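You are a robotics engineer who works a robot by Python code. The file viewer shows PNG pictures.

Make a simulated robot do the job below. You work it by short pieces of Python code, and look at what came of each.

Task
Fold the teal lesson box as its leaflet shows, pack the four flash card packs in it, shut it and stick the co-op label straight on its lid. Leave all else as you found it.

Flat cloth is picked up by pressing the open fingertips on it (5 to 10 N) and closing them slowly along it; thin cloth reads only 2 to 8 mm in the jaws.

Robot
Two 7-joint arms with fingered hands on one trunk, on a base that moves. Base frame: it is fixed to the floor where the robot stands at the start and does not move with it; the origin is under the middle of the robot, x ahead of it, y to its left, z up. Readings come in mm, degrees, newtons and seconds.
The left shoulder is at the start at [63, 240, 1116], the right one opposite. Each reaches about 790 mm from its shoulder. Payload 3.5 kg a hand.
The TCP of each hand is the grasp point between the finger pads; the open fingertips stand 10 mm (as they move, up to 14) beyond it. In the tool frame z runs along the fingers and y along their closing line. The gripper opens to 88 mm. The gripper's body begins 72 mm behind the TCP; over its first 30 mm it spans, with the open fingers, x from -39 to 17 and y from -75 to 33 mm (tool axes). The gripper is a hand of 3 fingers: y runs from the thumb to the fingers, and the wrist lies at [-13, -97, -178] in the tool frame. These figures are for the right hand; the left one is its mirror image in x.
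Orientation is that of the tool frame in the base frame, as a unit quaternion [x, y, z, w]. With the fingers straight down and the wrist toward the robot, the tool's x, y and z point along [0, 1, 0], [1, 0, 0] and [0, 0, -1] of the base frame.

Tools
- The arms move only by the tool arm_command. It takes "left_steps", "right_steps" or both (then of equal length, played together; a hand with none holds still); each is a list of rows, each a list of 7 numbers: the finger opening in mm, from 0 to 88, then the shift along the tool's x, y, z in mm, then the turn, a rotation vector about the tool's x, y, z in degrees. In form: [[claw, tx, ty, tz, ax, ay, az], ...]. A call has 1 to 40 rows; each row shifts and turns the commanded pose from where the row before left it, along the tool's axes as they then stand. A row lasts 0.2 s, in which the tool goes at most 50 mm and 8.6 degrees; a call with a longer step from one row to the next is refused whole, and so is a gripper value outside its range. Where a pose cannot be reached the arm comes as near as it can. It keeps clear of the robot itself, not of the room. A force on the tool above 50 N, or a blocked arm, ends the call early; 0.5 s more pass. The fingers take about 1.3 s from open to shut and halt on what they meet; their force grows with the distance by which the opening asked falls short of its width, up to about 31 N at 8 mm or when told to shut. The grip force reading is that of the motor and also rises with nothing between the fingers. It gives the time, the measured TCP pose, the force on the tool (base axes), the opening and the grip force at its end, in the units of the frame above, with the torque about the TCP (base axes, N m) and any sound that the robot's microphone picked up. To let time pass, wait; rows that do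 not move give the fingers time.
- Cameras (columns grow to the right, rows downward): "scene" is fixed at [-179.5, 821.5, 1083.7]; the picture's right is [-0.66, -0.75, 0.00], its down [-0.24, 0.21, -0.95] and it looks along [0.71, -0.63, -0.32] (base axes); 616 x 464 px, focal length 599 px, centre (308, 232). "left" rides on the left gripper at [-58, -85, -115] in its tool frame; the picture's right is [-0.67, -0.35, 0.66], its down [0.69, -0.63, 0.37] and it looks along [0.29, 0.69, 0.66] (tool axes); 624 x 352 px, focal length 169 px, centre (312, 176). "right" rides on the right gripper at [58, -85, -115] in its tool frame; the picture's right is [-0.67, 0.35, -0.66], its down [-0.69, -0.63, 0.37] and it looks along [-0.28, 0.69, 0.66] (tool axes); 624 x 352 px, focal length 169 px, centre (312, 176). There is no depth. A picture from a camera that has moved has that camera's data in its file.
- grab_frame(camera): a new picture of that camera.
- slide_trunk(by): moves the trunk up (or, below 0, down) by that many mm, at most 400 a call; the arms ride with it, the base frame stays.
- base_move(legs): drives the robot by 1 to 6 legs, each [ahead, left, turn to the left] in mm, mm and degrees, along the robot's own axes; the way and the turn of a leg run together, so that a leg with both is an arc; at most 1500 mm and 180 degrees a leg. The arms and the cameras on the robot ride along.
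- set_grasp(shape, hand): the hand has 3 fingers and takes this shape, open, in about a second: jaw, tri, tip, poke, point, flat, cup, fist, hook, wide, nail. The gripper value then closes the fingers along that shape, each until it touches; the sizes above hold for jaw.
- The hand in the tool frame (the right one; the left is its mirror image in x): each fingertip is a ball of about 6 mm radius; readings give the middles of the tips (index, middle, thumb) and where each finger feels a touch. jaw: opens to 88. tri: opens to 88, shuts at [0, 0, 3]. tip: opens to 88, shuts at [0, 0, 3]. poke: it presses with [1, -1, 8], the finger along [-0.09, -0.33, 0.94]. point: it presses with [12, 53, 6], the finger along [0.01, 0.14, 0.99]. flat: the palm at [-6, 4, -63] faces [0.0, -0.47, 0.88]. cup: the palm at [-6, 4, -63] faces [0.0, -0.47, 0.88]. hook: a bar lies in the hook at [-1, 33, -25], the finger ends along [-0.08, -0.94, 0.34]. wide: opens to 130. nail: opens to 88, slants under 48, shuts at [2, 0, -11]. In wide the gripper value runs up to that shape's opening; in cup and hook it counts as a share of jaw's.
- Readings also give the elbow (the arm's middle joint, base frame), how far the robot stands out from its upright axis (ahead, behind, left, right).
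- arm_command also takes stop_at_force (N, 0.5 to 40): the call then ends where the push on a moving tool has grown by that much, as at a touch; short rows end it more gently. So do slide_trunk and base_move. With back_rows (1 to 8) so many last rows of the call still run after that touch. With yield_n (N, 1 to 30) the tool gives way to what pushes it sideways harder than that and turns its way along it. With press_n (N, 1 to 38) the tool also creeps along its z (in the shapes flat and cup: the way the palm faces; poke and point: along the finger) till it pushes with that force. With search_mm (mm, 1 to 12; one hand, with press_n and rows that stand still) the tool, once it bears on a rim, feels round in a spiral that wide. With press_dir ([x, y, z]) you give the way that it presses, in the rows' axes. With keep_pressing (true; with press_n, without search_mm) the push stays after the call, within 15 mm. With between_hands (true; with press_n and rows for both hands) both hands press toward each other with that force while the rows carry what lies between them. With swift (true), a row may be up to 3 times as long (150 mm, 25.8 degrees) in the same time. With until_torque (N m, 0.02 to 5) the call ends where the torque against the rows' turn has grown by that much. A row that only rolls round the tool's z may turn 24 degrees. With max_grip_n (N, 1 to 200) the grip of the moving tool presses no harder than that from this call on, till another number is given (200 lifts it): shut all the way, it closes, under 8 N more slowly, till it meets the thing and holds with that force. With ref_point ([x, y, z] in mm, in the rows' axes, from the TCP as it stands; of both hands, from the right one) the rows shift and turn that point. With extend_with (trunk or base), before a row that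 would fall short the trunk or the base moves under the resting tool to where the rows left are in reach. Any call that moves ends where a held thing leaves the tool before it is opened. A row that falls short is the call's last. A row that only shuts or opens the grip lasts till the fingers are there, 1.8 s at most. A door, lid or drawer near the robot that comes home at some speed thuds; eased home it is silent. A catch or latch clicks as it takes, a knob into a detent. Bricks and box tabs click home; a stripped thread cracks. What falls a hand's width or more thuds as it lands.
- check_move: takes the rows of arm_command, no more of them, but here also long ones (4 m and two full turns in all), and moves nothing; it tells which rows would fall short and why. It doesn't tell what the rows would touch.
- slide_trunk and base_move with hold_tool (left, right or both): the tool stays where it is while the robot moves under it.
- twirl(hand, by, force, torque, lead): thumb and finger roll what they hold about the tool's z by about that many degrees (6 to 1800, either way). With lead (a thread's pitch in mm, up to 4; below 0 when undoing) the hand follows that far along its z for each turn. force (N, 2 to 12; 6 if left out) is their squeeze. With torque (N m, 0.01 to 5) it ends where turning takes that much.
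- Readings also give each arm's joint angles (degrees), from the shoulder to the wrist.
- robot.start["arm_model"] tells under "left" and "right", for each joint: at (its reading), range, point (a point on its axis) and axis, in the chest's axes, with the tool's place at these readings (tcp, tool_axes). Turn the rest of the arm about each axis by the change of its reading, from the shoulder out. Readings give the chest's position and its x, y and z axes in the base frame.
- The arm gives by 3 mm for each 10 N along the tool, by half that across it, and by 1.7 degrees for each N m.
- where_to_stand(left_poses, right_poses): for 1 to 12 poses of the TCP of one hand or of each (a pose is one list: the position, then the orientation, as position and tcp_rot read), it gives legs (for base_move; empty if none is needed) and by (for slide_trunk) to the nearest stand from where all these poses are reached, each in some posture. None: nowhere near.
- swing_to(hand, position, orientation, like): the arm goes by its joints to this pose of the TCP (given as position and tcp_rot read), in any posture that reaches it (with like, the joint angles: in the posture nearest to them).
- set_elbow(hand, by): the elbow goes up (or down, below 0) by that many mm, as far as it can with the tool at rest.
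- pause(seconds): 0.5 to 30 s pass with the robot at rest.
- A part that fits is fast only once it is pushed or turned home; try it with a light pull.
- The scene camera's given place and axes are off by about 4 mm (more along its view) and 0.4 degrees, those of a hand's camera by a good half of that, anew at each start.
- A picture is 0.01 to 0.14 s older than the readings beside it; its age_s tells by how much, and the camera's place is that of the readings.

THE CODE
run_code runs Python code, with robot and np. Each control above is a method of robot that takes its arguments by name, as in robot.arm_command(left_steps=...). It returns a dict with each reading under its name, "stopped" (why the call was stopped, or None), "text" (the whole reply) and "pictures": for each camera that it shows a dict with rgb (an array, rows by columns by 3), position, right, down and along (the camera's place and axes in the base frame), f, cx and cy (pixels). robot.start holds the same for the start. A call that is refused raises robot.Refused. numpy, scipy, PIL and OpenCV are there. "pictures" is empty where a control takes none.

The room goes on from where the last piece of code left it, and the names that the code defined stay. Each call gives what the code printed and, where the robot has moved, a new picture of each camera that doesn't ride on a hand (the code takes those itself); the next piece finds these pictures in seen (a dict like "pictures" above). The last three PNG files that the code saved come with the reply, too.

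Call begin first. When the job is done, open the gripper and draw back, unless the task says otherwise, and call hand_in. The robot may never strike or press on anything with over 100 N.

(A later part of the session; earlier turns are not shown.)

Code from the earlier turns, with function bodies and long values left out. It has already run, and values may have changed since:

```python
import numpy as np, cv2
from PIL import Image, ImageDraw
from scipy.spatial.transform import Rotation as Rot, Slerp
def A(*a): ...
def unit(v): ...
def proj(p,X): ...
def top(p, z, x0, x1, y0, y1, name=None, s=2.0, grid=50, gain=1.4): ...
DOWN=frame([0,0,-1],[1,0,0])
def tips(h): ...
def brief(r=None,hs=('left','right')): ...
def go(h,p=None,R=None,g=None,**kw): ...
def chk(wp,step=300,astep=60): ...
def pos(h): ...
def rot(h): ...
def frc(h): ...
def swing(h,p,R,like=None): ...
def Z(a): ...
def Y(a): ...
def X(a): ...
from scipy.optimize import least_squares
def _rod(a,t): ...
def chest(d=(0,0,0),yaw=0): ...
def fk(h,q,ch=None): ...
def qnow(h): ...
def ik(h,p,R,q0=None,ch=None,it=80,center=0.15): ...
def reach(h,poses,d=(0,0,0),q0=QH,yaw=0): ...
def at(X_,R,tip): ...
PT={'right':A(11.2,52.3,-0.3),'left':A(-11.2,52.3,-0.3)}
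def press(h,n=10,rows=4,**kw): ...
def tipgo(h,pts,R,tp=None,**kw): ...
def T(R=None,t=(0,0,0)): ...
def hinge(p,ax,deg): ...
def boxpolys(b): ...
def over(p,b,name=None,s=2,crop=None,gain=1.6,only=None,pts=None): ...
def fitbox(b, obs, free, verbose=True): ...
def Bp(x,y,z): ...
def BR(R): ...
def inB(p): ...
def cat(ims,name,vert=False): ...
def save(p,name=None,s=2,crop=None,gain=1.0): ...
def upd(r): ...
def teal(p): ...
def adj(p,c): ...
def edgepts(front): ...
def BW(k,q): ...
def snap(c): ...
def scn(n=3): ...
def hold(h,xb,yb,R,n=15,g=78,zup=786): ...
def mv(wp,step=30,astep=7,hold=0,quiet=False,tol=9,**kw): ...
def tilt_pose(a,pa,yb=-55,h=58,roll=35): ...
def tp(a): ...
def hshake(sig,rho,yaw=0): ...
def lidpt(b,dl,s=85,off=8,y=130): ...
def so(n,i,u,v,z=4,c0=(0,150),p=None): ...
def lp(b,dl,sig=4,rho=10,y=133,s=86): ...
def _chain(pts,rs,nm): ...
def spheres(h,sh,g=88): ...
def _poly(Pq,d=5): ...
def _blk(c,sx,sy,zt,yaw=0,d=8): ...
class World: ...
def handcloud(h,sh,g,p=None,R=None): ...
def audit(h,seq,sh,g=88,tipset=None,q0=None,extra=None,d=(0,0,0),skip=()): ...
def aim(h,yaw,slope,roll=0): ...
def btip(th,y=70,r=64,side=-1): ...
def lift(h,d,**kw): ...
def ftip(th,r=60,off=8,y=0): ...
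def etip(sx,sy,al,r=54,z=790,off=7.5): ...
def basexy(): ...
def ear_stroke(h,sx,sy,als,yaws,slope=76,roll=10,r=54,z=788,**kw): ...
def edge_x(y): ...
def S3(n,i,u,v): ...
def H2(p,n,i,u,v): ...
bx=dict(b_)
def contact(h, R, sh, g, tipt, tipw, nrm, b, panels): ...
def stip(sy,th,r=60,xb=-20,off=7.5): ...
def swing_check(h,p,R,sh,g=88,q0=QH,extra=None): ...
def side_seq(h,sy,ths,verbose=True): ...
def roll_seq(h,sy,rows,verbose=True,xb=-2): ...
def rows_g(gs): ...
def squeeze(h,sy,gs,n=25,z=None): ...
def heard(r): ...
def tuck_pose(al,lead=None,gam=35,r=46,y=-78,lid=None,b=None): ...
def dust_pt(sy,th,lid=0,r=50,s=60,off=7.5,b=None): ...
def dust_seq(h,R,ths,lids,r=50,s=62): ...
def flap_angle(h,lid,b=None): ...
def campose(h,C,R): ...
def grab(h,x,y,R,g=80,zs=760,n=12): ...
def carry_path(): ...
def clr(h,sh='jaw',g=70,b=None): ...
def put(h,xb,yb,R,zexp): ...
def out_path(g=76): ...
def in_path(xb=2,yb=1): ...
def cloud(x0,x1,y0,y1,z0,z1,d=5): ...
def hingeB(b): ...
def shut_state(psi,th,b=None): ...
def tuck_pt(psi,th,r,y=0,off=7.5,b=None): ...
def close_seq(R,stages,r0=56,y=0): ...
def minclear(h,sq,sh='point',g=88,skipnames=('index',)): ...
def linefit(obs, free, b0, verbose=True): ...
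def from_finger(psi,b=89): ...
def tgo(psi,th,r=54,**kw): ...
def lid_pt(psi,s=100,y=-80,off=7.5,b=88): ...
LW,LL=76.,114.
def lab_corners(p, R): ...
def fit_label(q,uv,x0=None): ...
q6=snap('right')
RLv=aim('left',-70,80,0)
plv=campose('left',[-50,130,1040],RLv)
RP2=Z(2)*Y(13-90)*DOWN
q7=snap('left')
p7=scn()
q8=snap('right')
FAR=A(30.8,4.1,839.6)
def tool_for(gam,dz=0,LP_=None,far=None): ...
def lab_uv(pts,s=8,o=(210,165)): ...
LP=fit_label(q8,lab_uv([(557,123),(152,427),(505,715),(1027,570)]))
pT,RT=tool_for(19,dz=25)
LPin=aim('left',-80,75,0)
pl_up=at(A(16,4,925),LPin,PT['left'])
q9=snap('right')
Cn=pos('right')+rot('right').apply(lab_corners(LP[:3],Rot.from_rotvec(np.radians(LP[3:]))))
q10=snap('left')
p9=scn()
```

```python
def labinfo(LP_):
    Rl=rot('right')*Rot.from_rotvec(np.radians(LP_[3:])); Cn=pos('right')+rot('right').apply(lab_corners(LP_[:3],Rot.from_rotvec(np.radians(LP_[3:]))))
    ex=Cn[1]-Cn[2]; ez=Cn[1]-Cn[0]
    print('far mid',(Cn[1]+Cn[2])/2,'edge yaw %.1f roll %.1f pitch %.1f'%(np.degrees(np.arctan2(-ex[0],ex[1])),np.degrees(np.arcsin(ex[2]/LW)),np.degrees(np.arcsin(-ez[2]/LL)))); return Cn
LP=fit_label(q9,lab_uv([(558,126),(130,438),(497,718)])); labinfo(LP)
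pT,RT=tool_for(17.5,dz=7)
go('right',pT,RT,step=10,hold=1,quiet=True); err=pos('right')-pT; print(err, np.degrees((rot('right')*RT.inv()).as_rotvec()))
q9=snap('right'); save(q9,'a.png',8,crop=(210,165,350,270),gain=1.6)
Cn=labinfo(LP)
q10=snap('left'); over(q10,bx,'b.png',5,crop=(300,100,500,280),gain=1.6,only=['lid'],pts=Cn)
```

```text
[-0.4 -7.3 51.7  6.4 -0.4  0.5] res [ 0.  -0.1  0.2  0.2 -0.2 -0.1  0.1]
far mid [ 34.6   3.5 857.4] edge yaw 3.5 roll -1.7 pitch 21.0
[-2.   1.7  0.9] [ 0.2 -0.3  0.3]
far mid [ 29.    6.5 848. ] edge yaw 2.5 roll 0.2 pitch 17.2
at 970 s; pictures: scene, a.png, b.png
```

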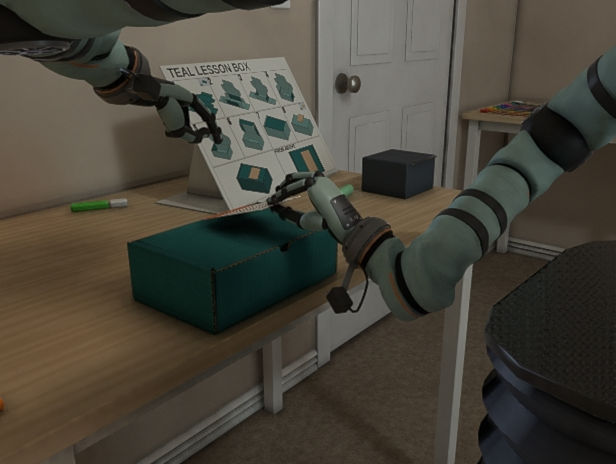

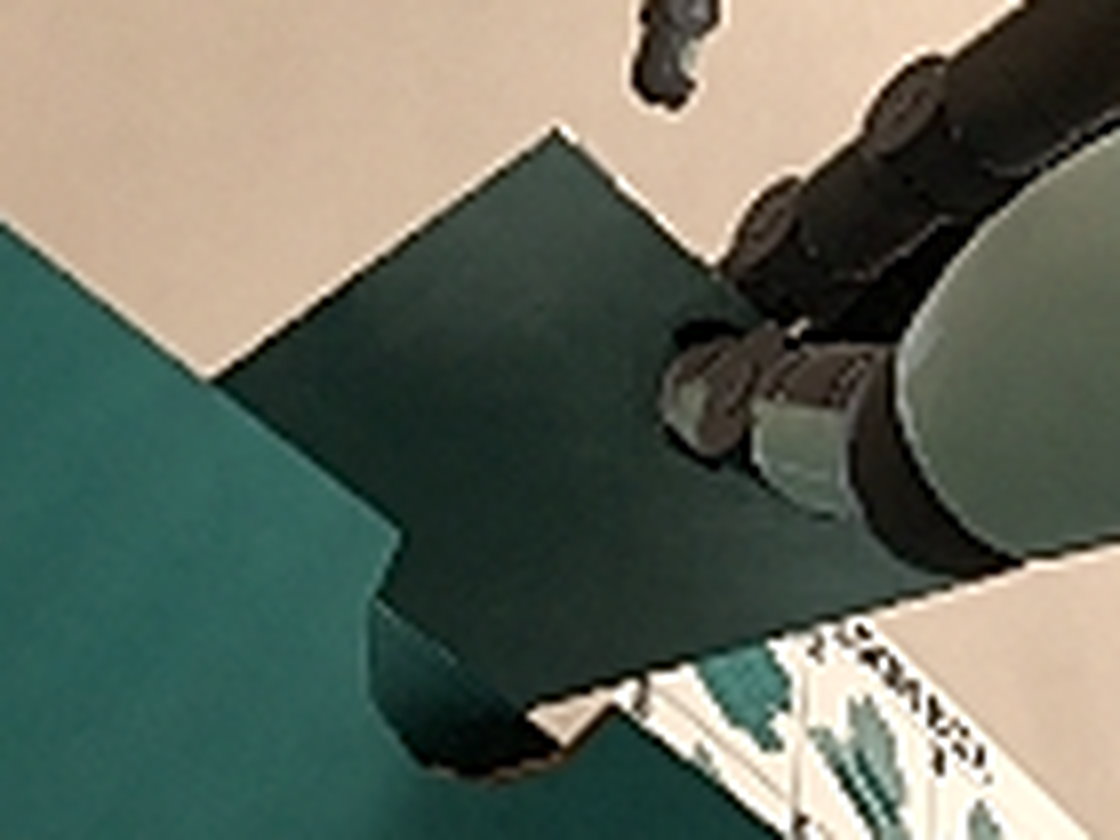

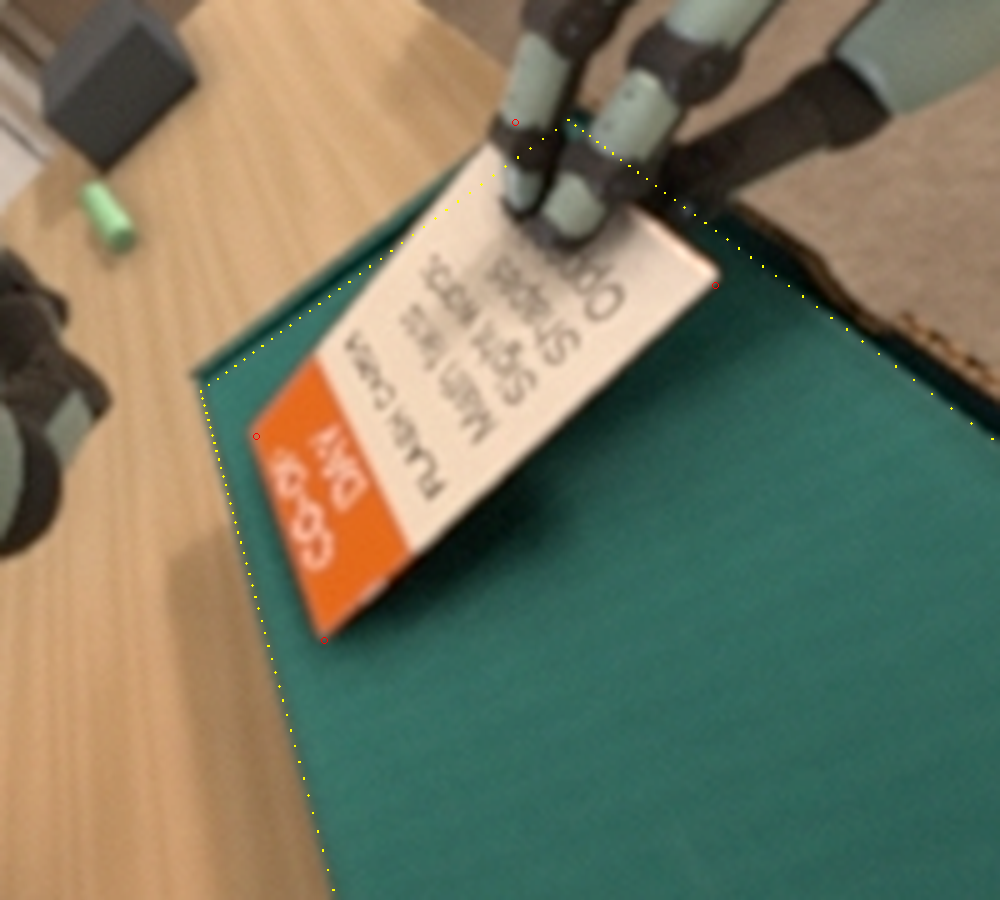

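```python
def fit2(pts,lines,x0):
    Rt=rot('right'); pt=pos('right')
    def res(x):
        Rl=Rot.from_rotvec(np.radians(x[3:])); Cn=pt+Rt.apply(lab_corners(x[:3],Rl)); out=[]
        for q,i,u,v in pts: out+=list(proj(q,Cn[i])-A(u,v))
        for q,i,j,u,v in lines:
            a,b=proj(q,Cn[i]),proj(q,Cn[j]); t=unit(b-a); out.append((A(u,v)-a)@A(-t[1],t[0]))
        out.append(0.5*(A(0,-1.6,2.8)-x[:3])@Rl.apply([0,1,0])); return out
    o=least_squares(res,x0); print(np.round(o.x,2),'res',np.round(o.fun,1)); return o.x
f5=lambda u,v:(300+u/5,100+v/5); f8=lambda u,v:(210+u/8,165+v/8)
LP2=fit2([(q10,2,*f5(249,428)),(q10,1,*f5(323,639)),(q10,0,*f5(721,276)),(q9,0,*f8(557,126))],[(q9,0,1,*f8(212,382)),(q9,2,3,*f8(530,711)),(q9,2,3,*f8(950,583)),(q10,2,3,*f5(488,145))],LP)
Cn=labinfo(LP2)
top(q10,846,-110,70,-100,100,'a.png',s=5,grid=20,gain=1.5)
```

```text
[-3.2 -8.  50.9  5.7 -0.2 -0.5] res [ 1.1  0.3  0.5 -1.6 -0.8  0.4  0.2  0.5 -0.3  1.2  0.6 -0.5  0.8]
far mid [ 28.4   3.8 848.1] edge yaw 2.9 roll -0.6 pitch 16.5
at 970 s; pictures: a.png
```

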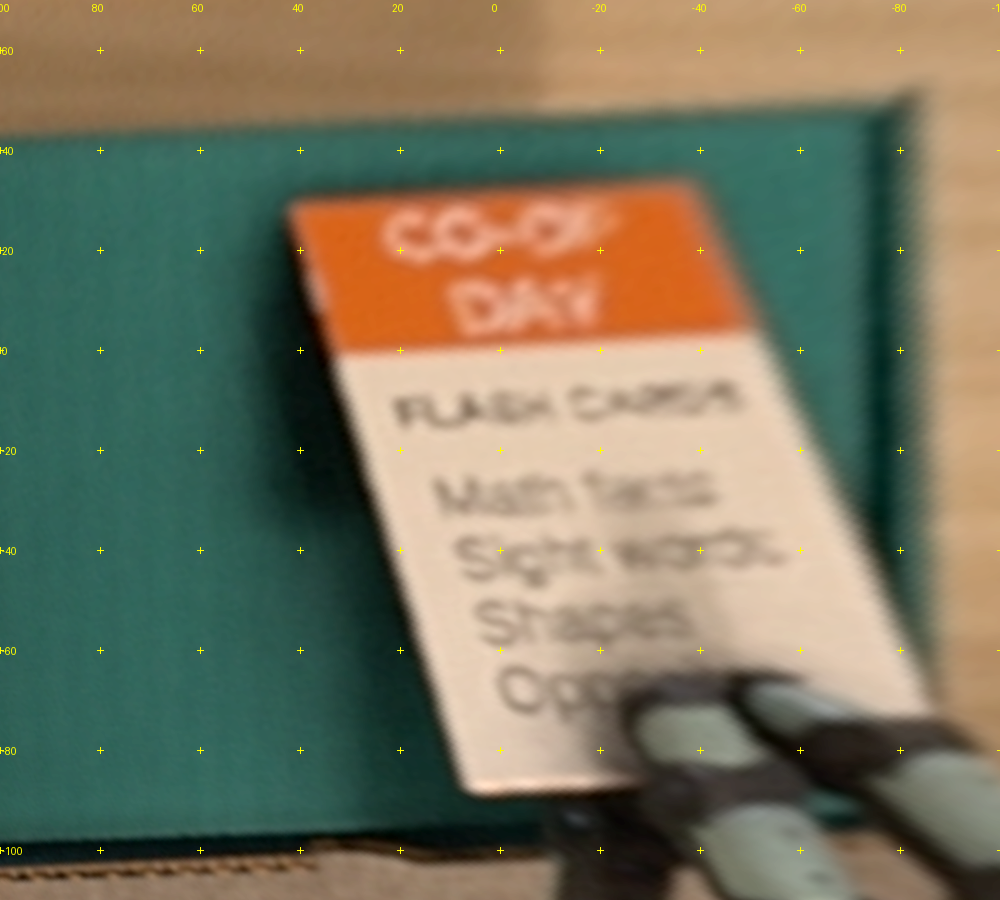

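```python
farm=(Cn[1]+Cn[2])/2; dR=Z(-1.0)*X(0.4)
pT2=farm+dR.apply(pT-farm)+A(2.2,0.2,-5); RT2=dR*RT
go('right',pT2,RT2,step=4,hold=2,quiet=True); print(pos('right')-pT2, np.degrees((rot('right')*RT2.inv()).as_rotvec()))
Cn=labinfo(LP2)
q10=snap('left'); top(q10,842,-110,70,-100,100,'a.png',s=5,grid=20,gain=1.5)
p9=scn(); over(p9,bx,'c.png',6,crop=(180,160,360,270),gain=1.8,only=['lid'],pts=Cn)
```

```text
[-0.6  0.6  0.8] [ 0.3  0.1 -0.2]
far mid [ 31.6   2.2 842.2] edge yaw 1.4 roll -0.2 pitch 17.0
at 971 s; pictures: scene, a.png, c.png
```

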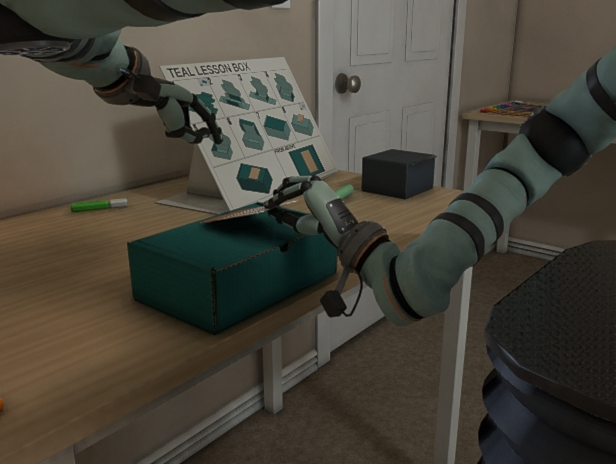

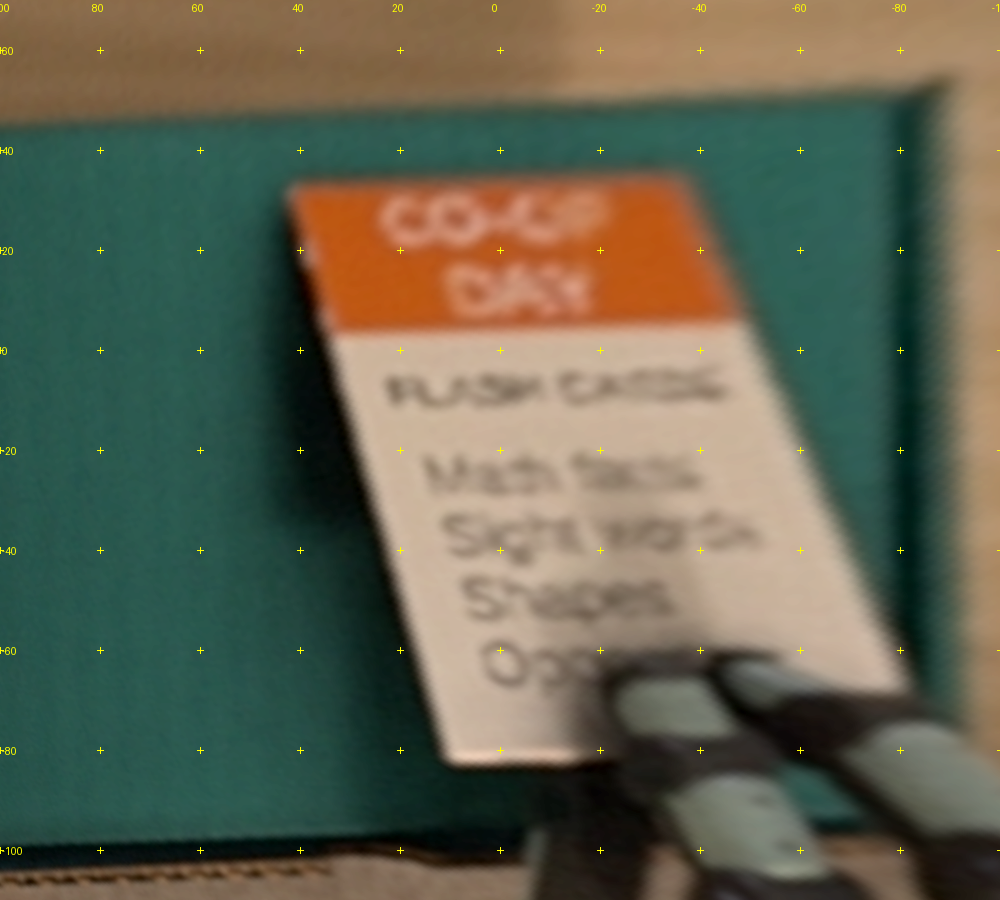

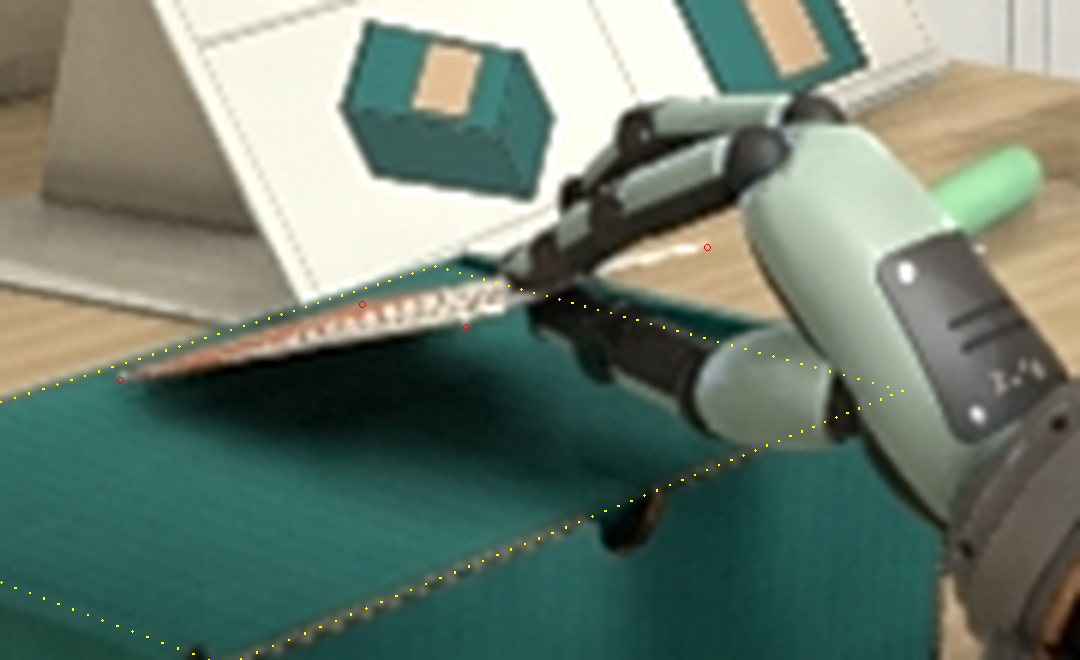

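```python
pT3=pT2+A(-0.3,1.0,-5)
r=go('right',pT3,RT2,step=2,hold=2,stop_at_force=2.5); heard(r)
Cn=labinfo(LP2)
q10=snap('left'); top(q10,840,-110,70,-100,100,'a.png',s=5,grid=20,gain=1.5)
p9=scn(); over(p9,bx,'c.png',6,crop=(180,160,360,270),gain=1.8,only=['lid'],pts=Cn)
```

```text
right_touch : [[4.1, -2.4, 2.9], [-9.3, -1.8, 2.5], [0.7, -1.6, 2.7]]
R p [-70.4   2.6 872.1] z [0.98, 0.03, -0.19] y [0.19, 0.01, 0.98] F [ 0.1 -0.7  0. ] w 0.0 g 10.1
far mid [ 32.7   2.  838.2] edge yaw 1.5 roll -0.5 pitch 16.6
at 972 s; pictures: scene, a.png, c.png
```

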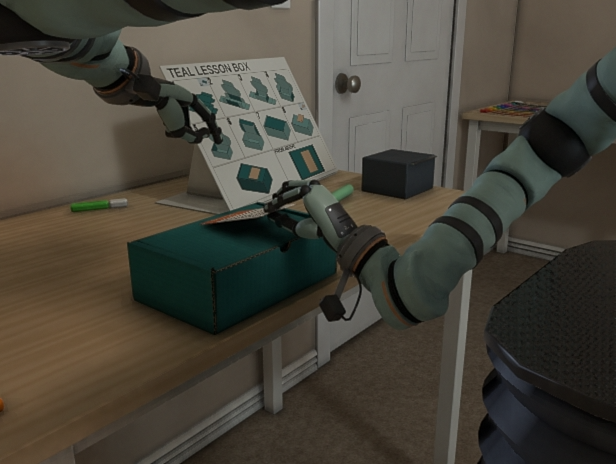

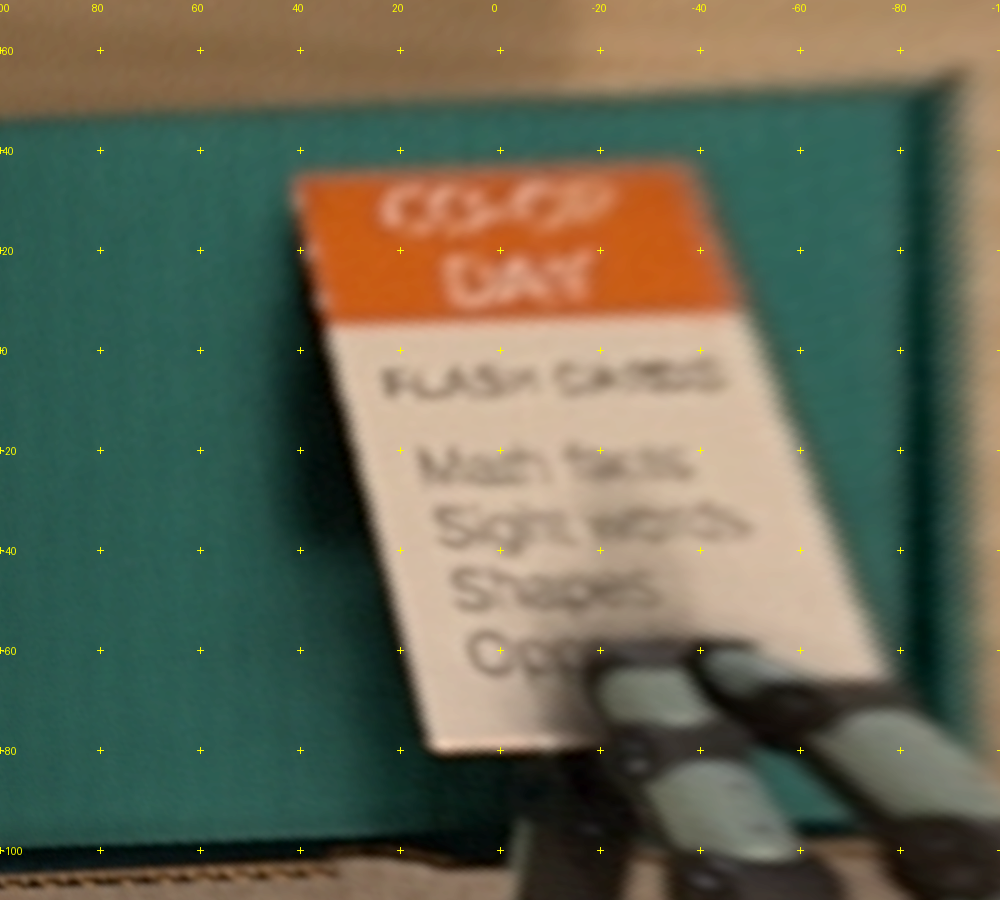

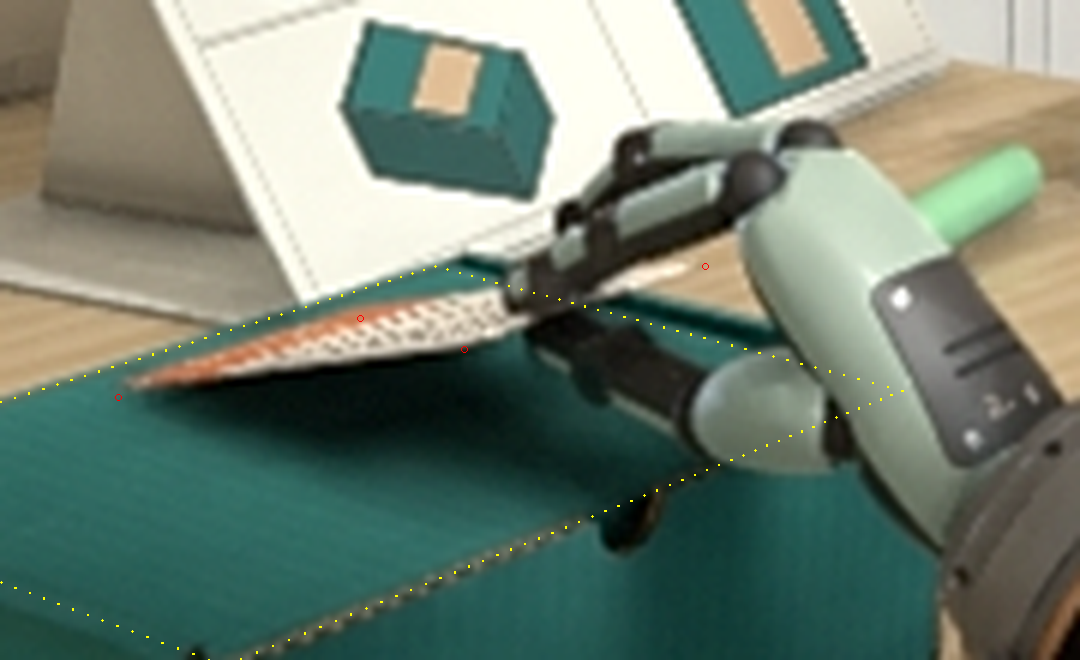

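```python
pT4=pT3+A(-3.5,2.5,0)
r=go('right',pT4,RT2,step=1.5,hold=2,stop_at_force=2.5); heard(r)
Cn=labinfo(LP2)
q10=snap('left'); top(q10,840,-110,70,-100,100,'a.png',s=5,grid=20,gain=1.5)
```

```text
right_touch : [[4.9, -2.6, 3.7], [-8.7, -2.0, 2.7], [2.2, -2.4, 1.1]]
R p [-73.1   5.6 869.3] z [0.98, 0.03, -0.19] y [0.19, 0.01, 0.98] F [0.8 0.7 0.1] w 0.0 g 10.0
far mid [ 30.1   4.8 835.5] edge yaw 1.4 roll -0.6 pitch 16.6
at 973 s; pictures: scene, a.png
```

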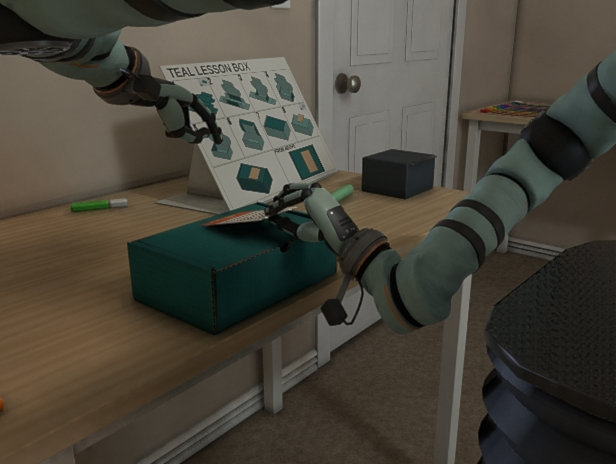

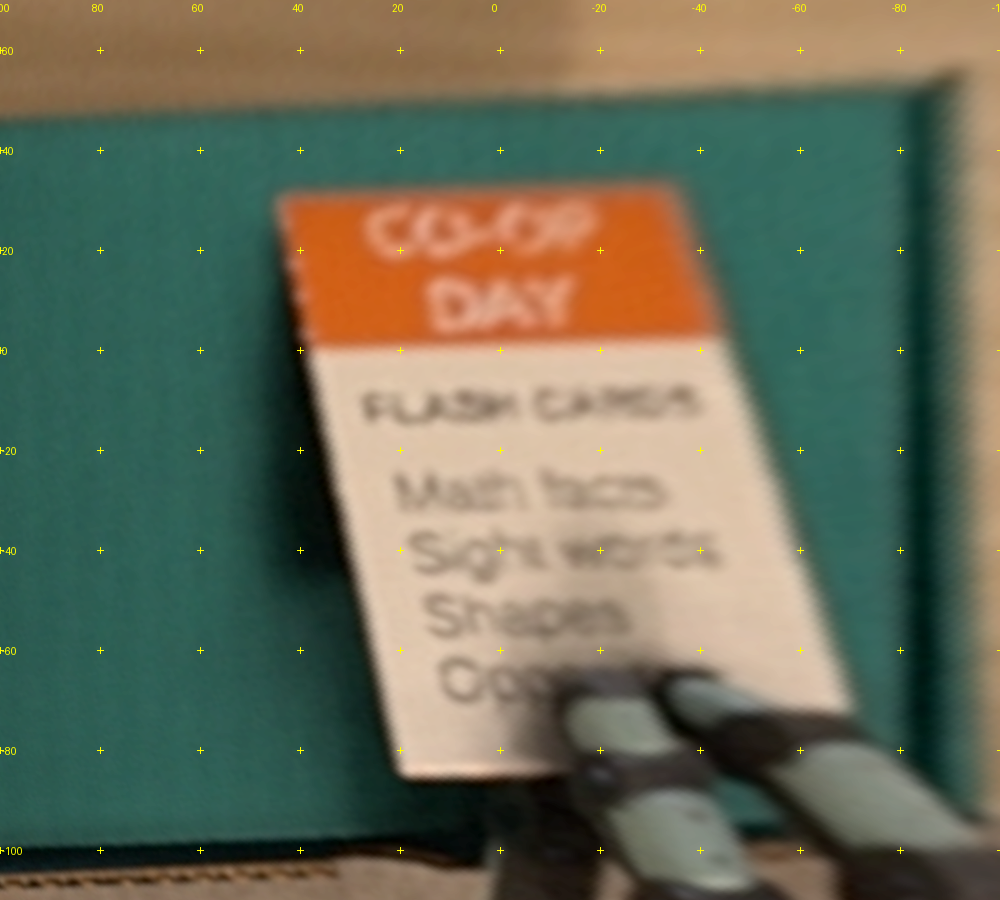

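```python
pin=at(A(17,3.5,862),LPin,PT['left'])
go('left',pin,LPin,step=20,hold=2,quiet=True); print(tips('left'))
off=tips('left')[0]-A(17,3.5,862); off[2]=0
r=go('left',pin-off*0.7+A(0,0,-17),LPin,step=1.5,stop_at_force=2.0); heard(r); print(tips('left'))
q10=snap('left'); save(q10,'a.png',3,crop=(200,20,600,340),gain=1.5)
p9=scn(); save(p9,'c.png',6,crop=(180,160,360,270),gain=1.8)
```

```text
[[ 15.2   6.1 863.1]
 [ 19.9  77.4 894.2]
 [  5.   36.3 878.7]]
STOPPED: stopped in row 13 (left hand): the force on the tool changed by as much as was asked; the commanded pose now lies on the row's line, as far along as the tool got
   left_touch : [[-12.5, 51.0, 4.3], None, None]
   right_touch : [[5.5, -1.4, 3.2], [-8.8, -2.0, 3.2], [0.6, -2.5, 2.2]]
L p [ 17.3  49.5 834. ] z [0.06, -0.26, -0.96] y [0.21, -0.94, 0.26] F [0.7 1.  1.9] w 0.0 g 0.0
   off left [-1.  -4.   2.6] 0.3
[[ 17.4  -2.3 847.8]
 [ 20.6  69.1 878.8]
 [  5.8  28.  863.5]]
at 979 s; pictures: scene, a.png, c.png
```

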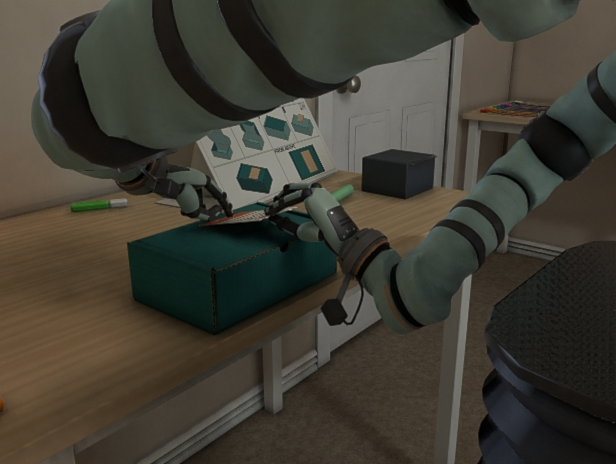

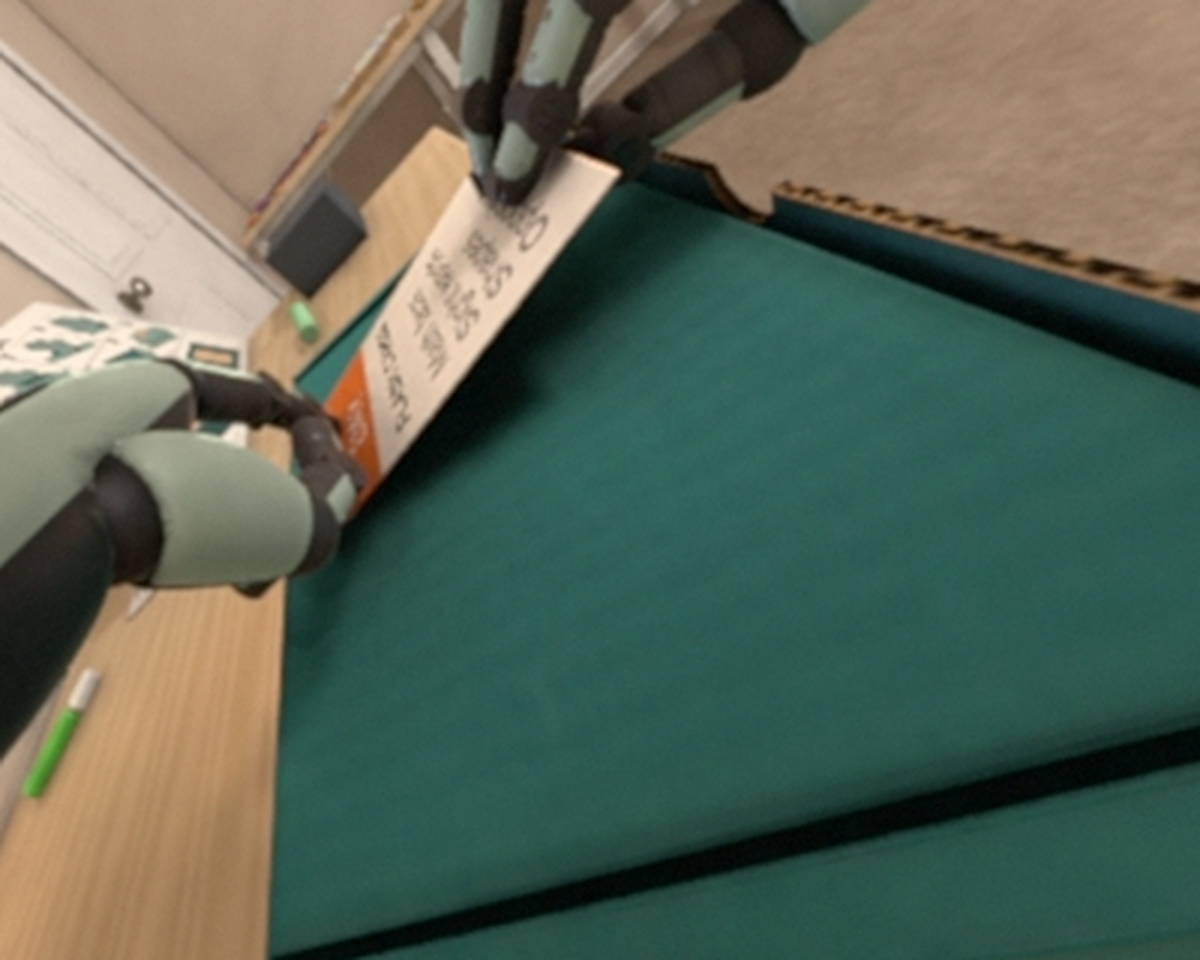

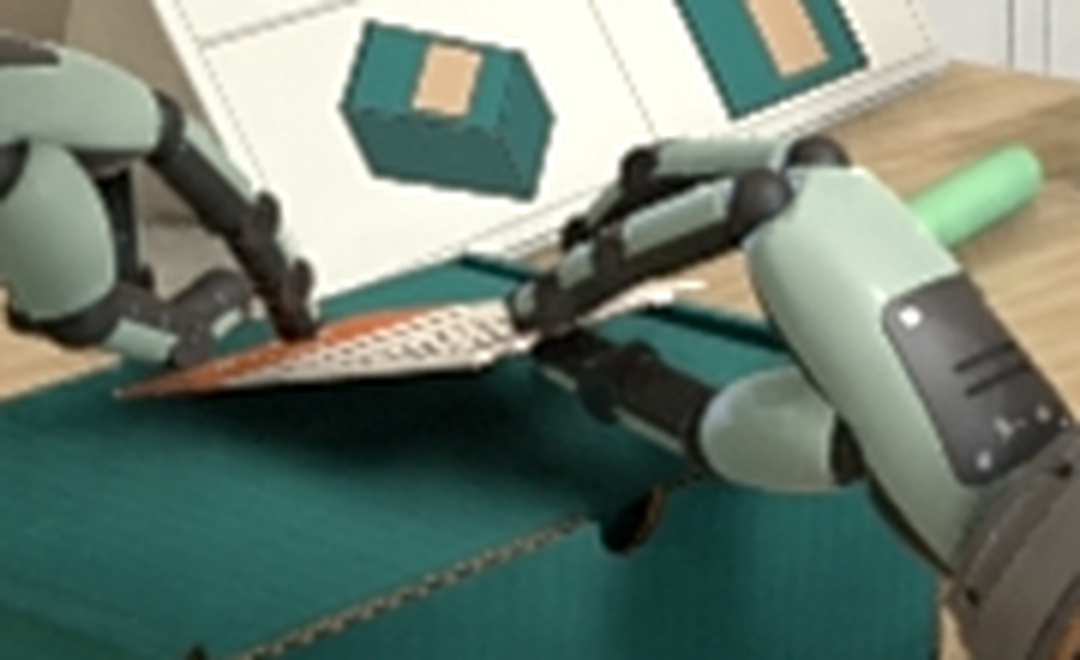

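```python
dn=[float(v) for v in rot('left').inv().apply([0,0,-1])]
r=press('left',2.5,rows=3,press_dir=dn); print(tips('left')[0])
pR=pT4+A(0,0,4)
r=go('right',pR,RT2,g=6,step=1.5,hold=3); heard(r); print(tips('right'))
pa_=scn()
r=go('right',pR+25*A(-np.cos(np.radians(13)),-0.035,np.sin(np.radians(13))),RT2,g=6,step=5,hold=2); heard(r); print(tips('left')[0],frc('left'))
p9=scn()
Image.fromarray(np.vstack([np.array(save(p,None,6,crop=(180,170,360,265),gain=1.8)) for p in (pa_,p9)])).save('c.png')
q10=snap('left'); top(q10,838,-110,70,-100,100,'a.png',s=5,grid=20,gain=1.5)
```

```text
left_touch : [[-11.6, 51.6, 4.7], None, None]
   right_touch : [[5.0, -1.2, 2.9], [-8.4, -2.3, 3.1], [1.4, -1.5, 1.9]]
L p [ 17.4  50.3 832.9] z [0.06, -0.26, -0.96] y [0.21, -0.94, 0.26] F [0.6 1.1 2.6] w 0.0 g 0.0
[ 17.5  -1.5 846.7]
   left_touch : [[-12.8, 50.5, 2.3], None, None]
R p [-77.    5.7 874.7] z [0.98, 0.03, -0.19] y [0.19, 0.01, 0.98] F [-0.6 -0.3 -0.8] w 6.6 g 0.1
   off right [-2.5  0.2 -0.2] 0.2
[[-73.6  11.  880.4]
 [-72.   -3.8 881.7]
 [-76.7   6.2 863.4]]
R p [-97.    4.2 881.3] z [0.98, 0.03, -0.2] y [0.2, 0.0, 0.98] F [-1.2 -0.4  0.2] w 7.8 g 0.1
[ 16.   -2.7 844.1] [ 0.6 -0.1  0.5]
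at 983 s; pictures: scene, c.png, a.png
```

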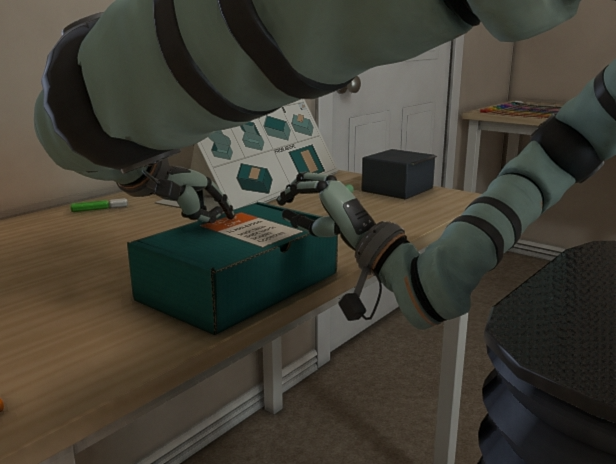

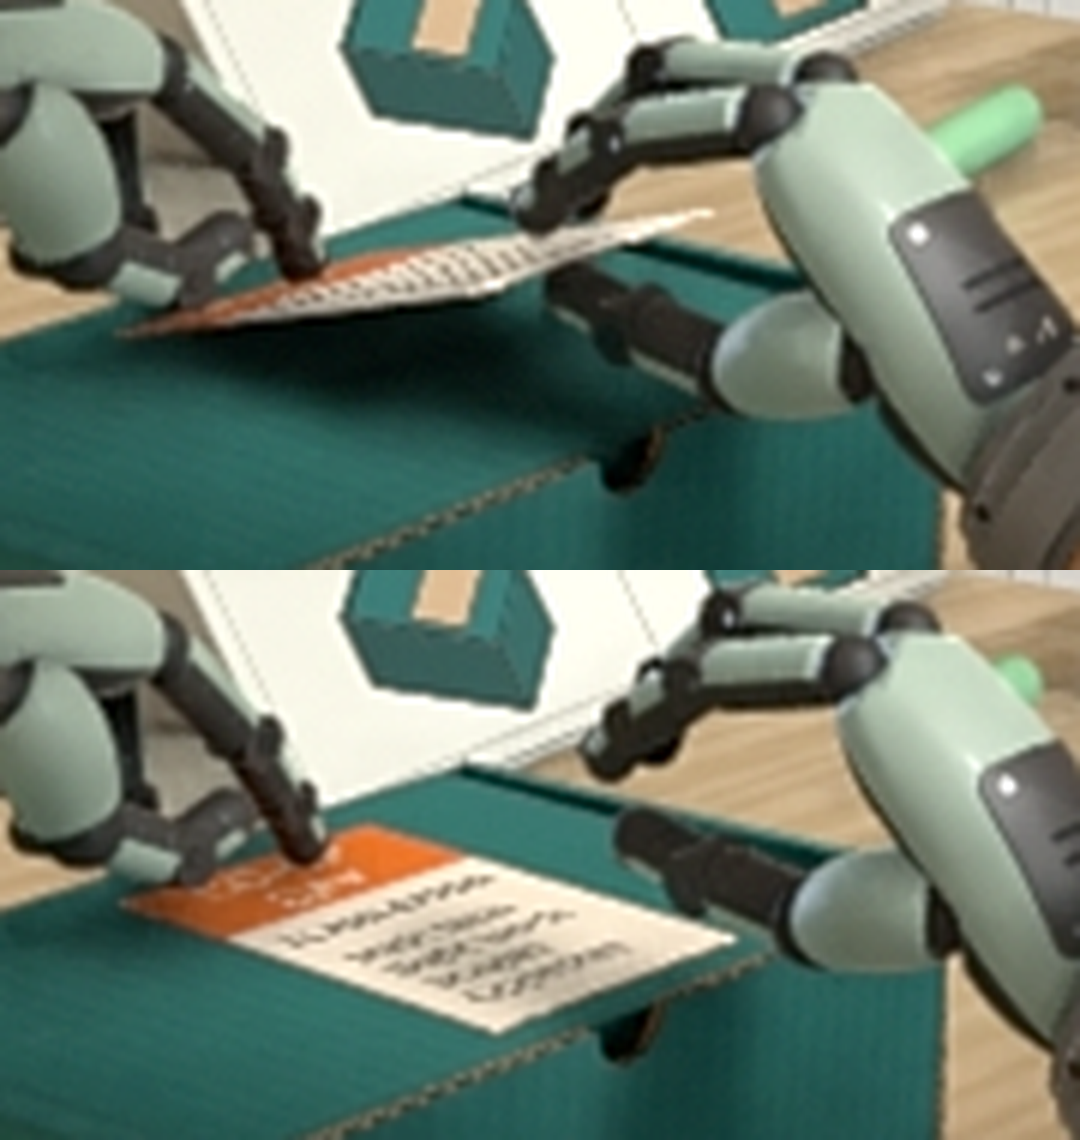

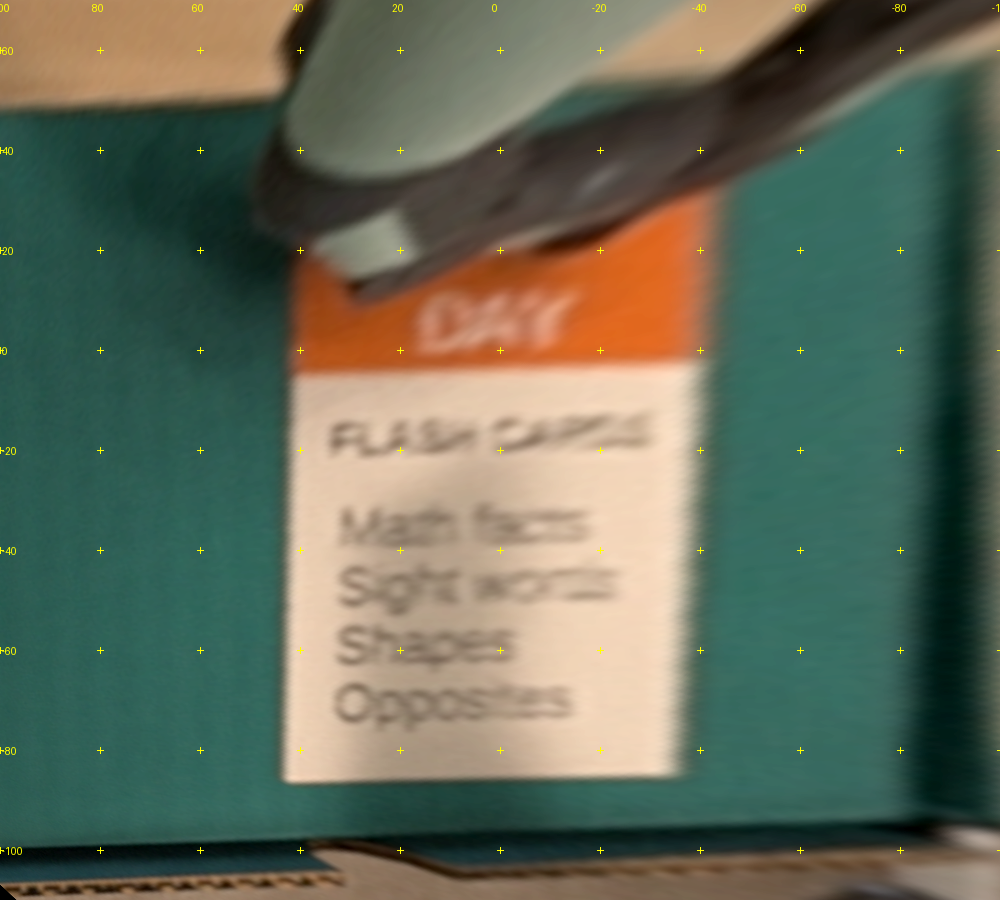

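```python
print(tips('left')[0],frc('left'))
lift('left',25)
go('left',A(-20,260,950),LPin,quiet=True)
go('right',A(-130,-10,930),Z(2)*Y(20-90)*DOWN,g=60,quiet=True)
Rv=aim('right',60,85,0); pv=campose('right',[-70,-70,1030],Rv); print(pv)
wp=[(A(-60,-20,950),aim('right',25,55,0)),(pv,Rv)]
chk({'right':wp}); audit('right',[(p,R,bx) for p,R in wp],'jaw',60,q0=qnow('right'))
```

```text
[ 16.   -2.7 844.1] [ 0.6 -0.1  0.5]
[ 25.5 -13.3 922.8]
every row is in reach
right fingertips at the last pose, as now bent (base frame): [[497.0, 401.0, 923.0], [511.0, 398.0, 923.0], [478.0, 332.0, 918.0]]
[-60 -20 950] q [  89   59 -100  120  155   59  -85] err 0 0 elbz 1175 (85.0, 'thumb', 'f')
[ 25 -13 923] q [ 69  32 -42  66 100 -73  -8] err 0 0 elbz 1056 (73.0, 'thumb', 'lid')
at 986 s; pictures: scene
```

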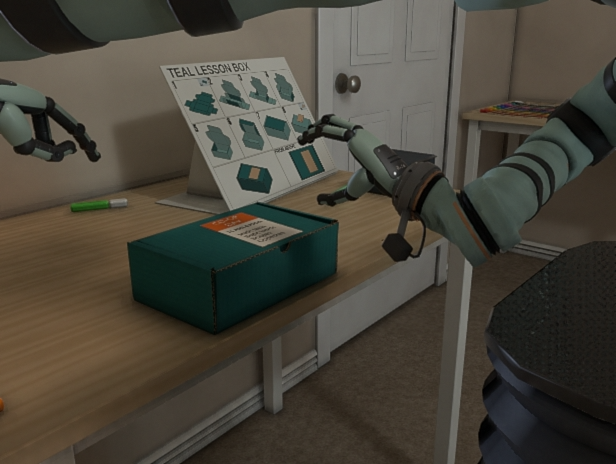

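```python
pv=campose('right',[-10,-50,1030],Rv)
mv({'right':[(wp[0][0],wp[0][1],88),(pv,Rv,88)]},hold=2); print(qnow('right'))
qm=snap('right'); print(qm['position']); save(qm,'b.png',2,gain=1.3)
top(qm,837,-120,70,-110,160,'a.png',s=5,grid=20,gain=1.5)
```

```text
R p [ 88.2   7.1 923.1] z [0.05, 0.07, -1.0] y [0.46, 0.88, 0.09] F [-0.6 -0.3  0.4] w 81.3 g 0.0
   off right [2.7 0.4 0.3] 0.4
[  95.7   23.1 -100.5   28.5  164.7  -55.7  -43.1]
[ -11.3  -48.4 1032.1]
at 990 s; pictures: scene, b.png, a.png
```

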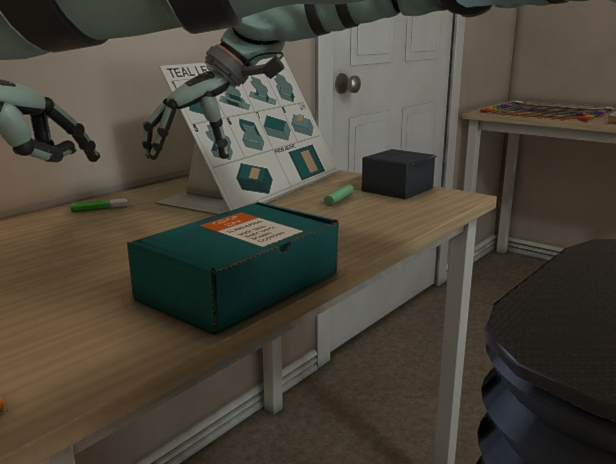

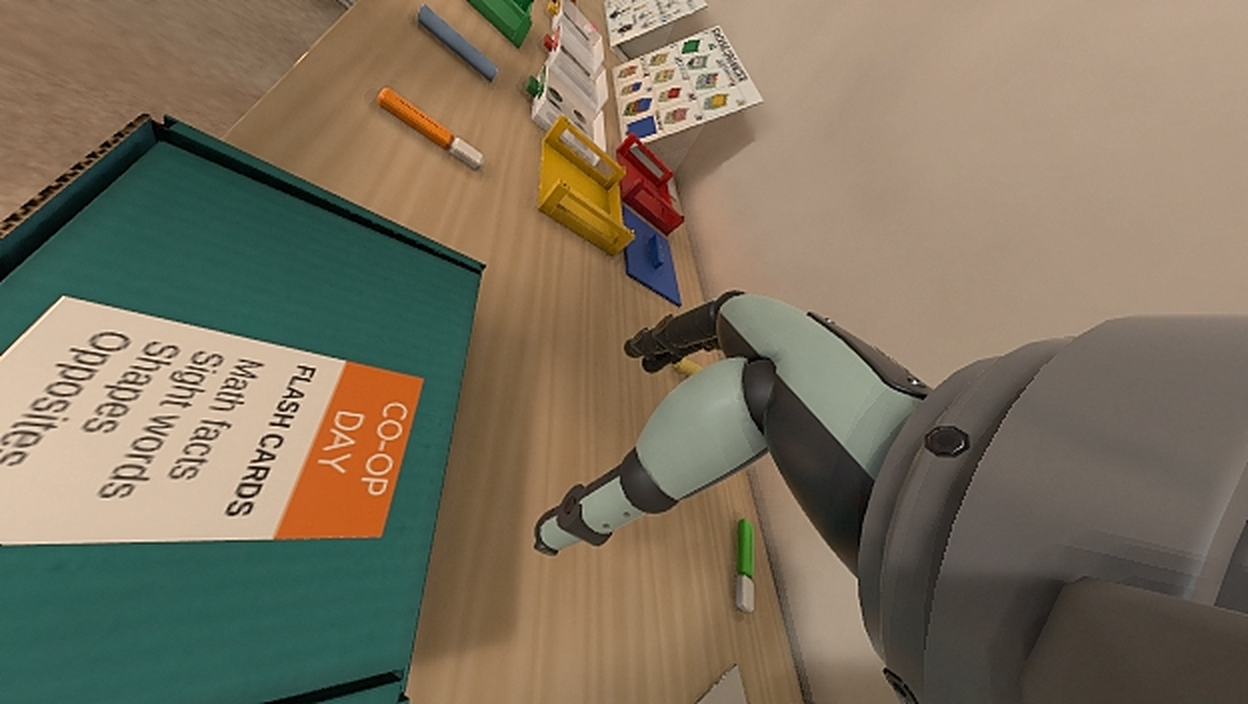

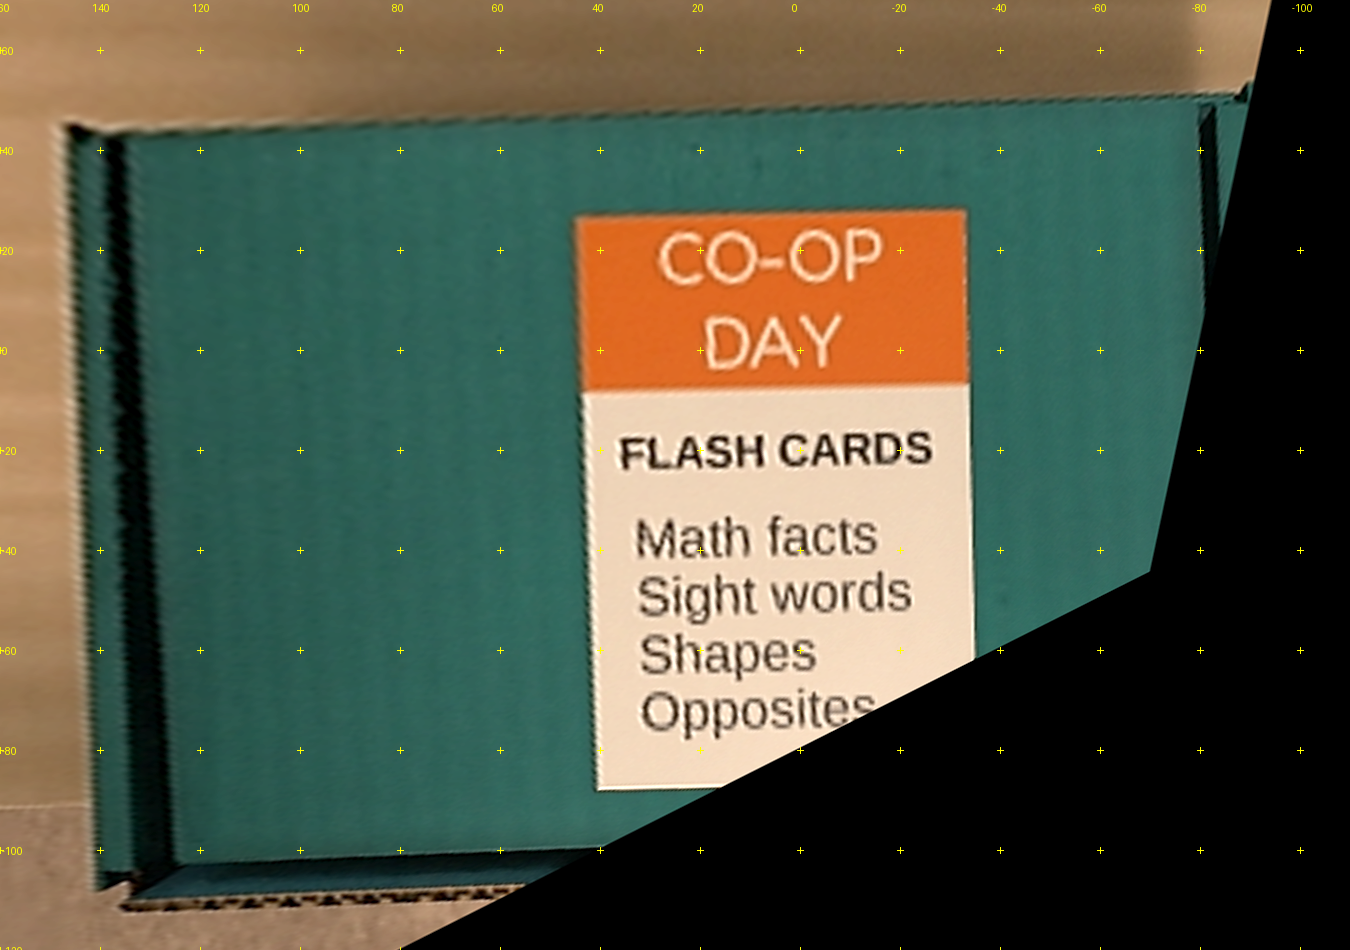

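```python
go('right',A(0,-10,930),aim('right',45,88,0),g=50,quiet=True)
upd(robot.base_move(legs=[[70,-40,0]])); print(basexy()); brief()
Rp=aim('right',0,90,0)*X(0)
Rp=Z(2.2)*Y(2)*DOWN   # follows the lid's slight slope
print(Rp.as_matrix().round(3))
wp=[(A(-10,0,910),Z(25)*DOWN),(A(-29,3.5,880),Z(2.2)*DOWN),(A(-29,3.5,845),Z(2.2)*DOWN)]
chk({'right':wp})
mv({'right':[(p,R,50) for p,R in wp[:2]]},hold=2); print(qnow('right'),tips('right'))
```

```text
(array([-532.6,    6.1]), 0.2)
L p [ 50.9 223.3 951.7] z [0.06, -0.26, -0.96] y [0.2, -0.94, 0.27] F [ 0.8 -0.1 -0.6] w 0.1 g 0.1
R p [ 67.4 -50.7 931.2] z [0.02, 0.02, -1.0] y [0.68, 0.73, 0.03] F [-0.1  0.6  0. ] w 50.4 g 0.1
[[-0.  1. -0.]
 [ 1.  0. -0.]
 [ 0. -0. -1.]]
every row is in reach
right fingertips at the last pose, as now bent (base frame): [[463.0, 387.0, 843.0], [466.0, 373.0, 843.0], [403.0, 371.0, 843.0]]
R p [-27.3   3.4 880.5] z [0.0, 0.0, -1.0] y [1.0, 0.04, 0.0] F [0.  0.3 0. ] w 50.4 g 0.1
[ 99.1  35.5 -98.3 105.2  72.  -81.1 127. ] [[  3.6   9.9 878.1]
 [  3.8  -4.8 877.3]
 [-58.2   2.4 877.9]]
at 999 s; pictures: scene
```

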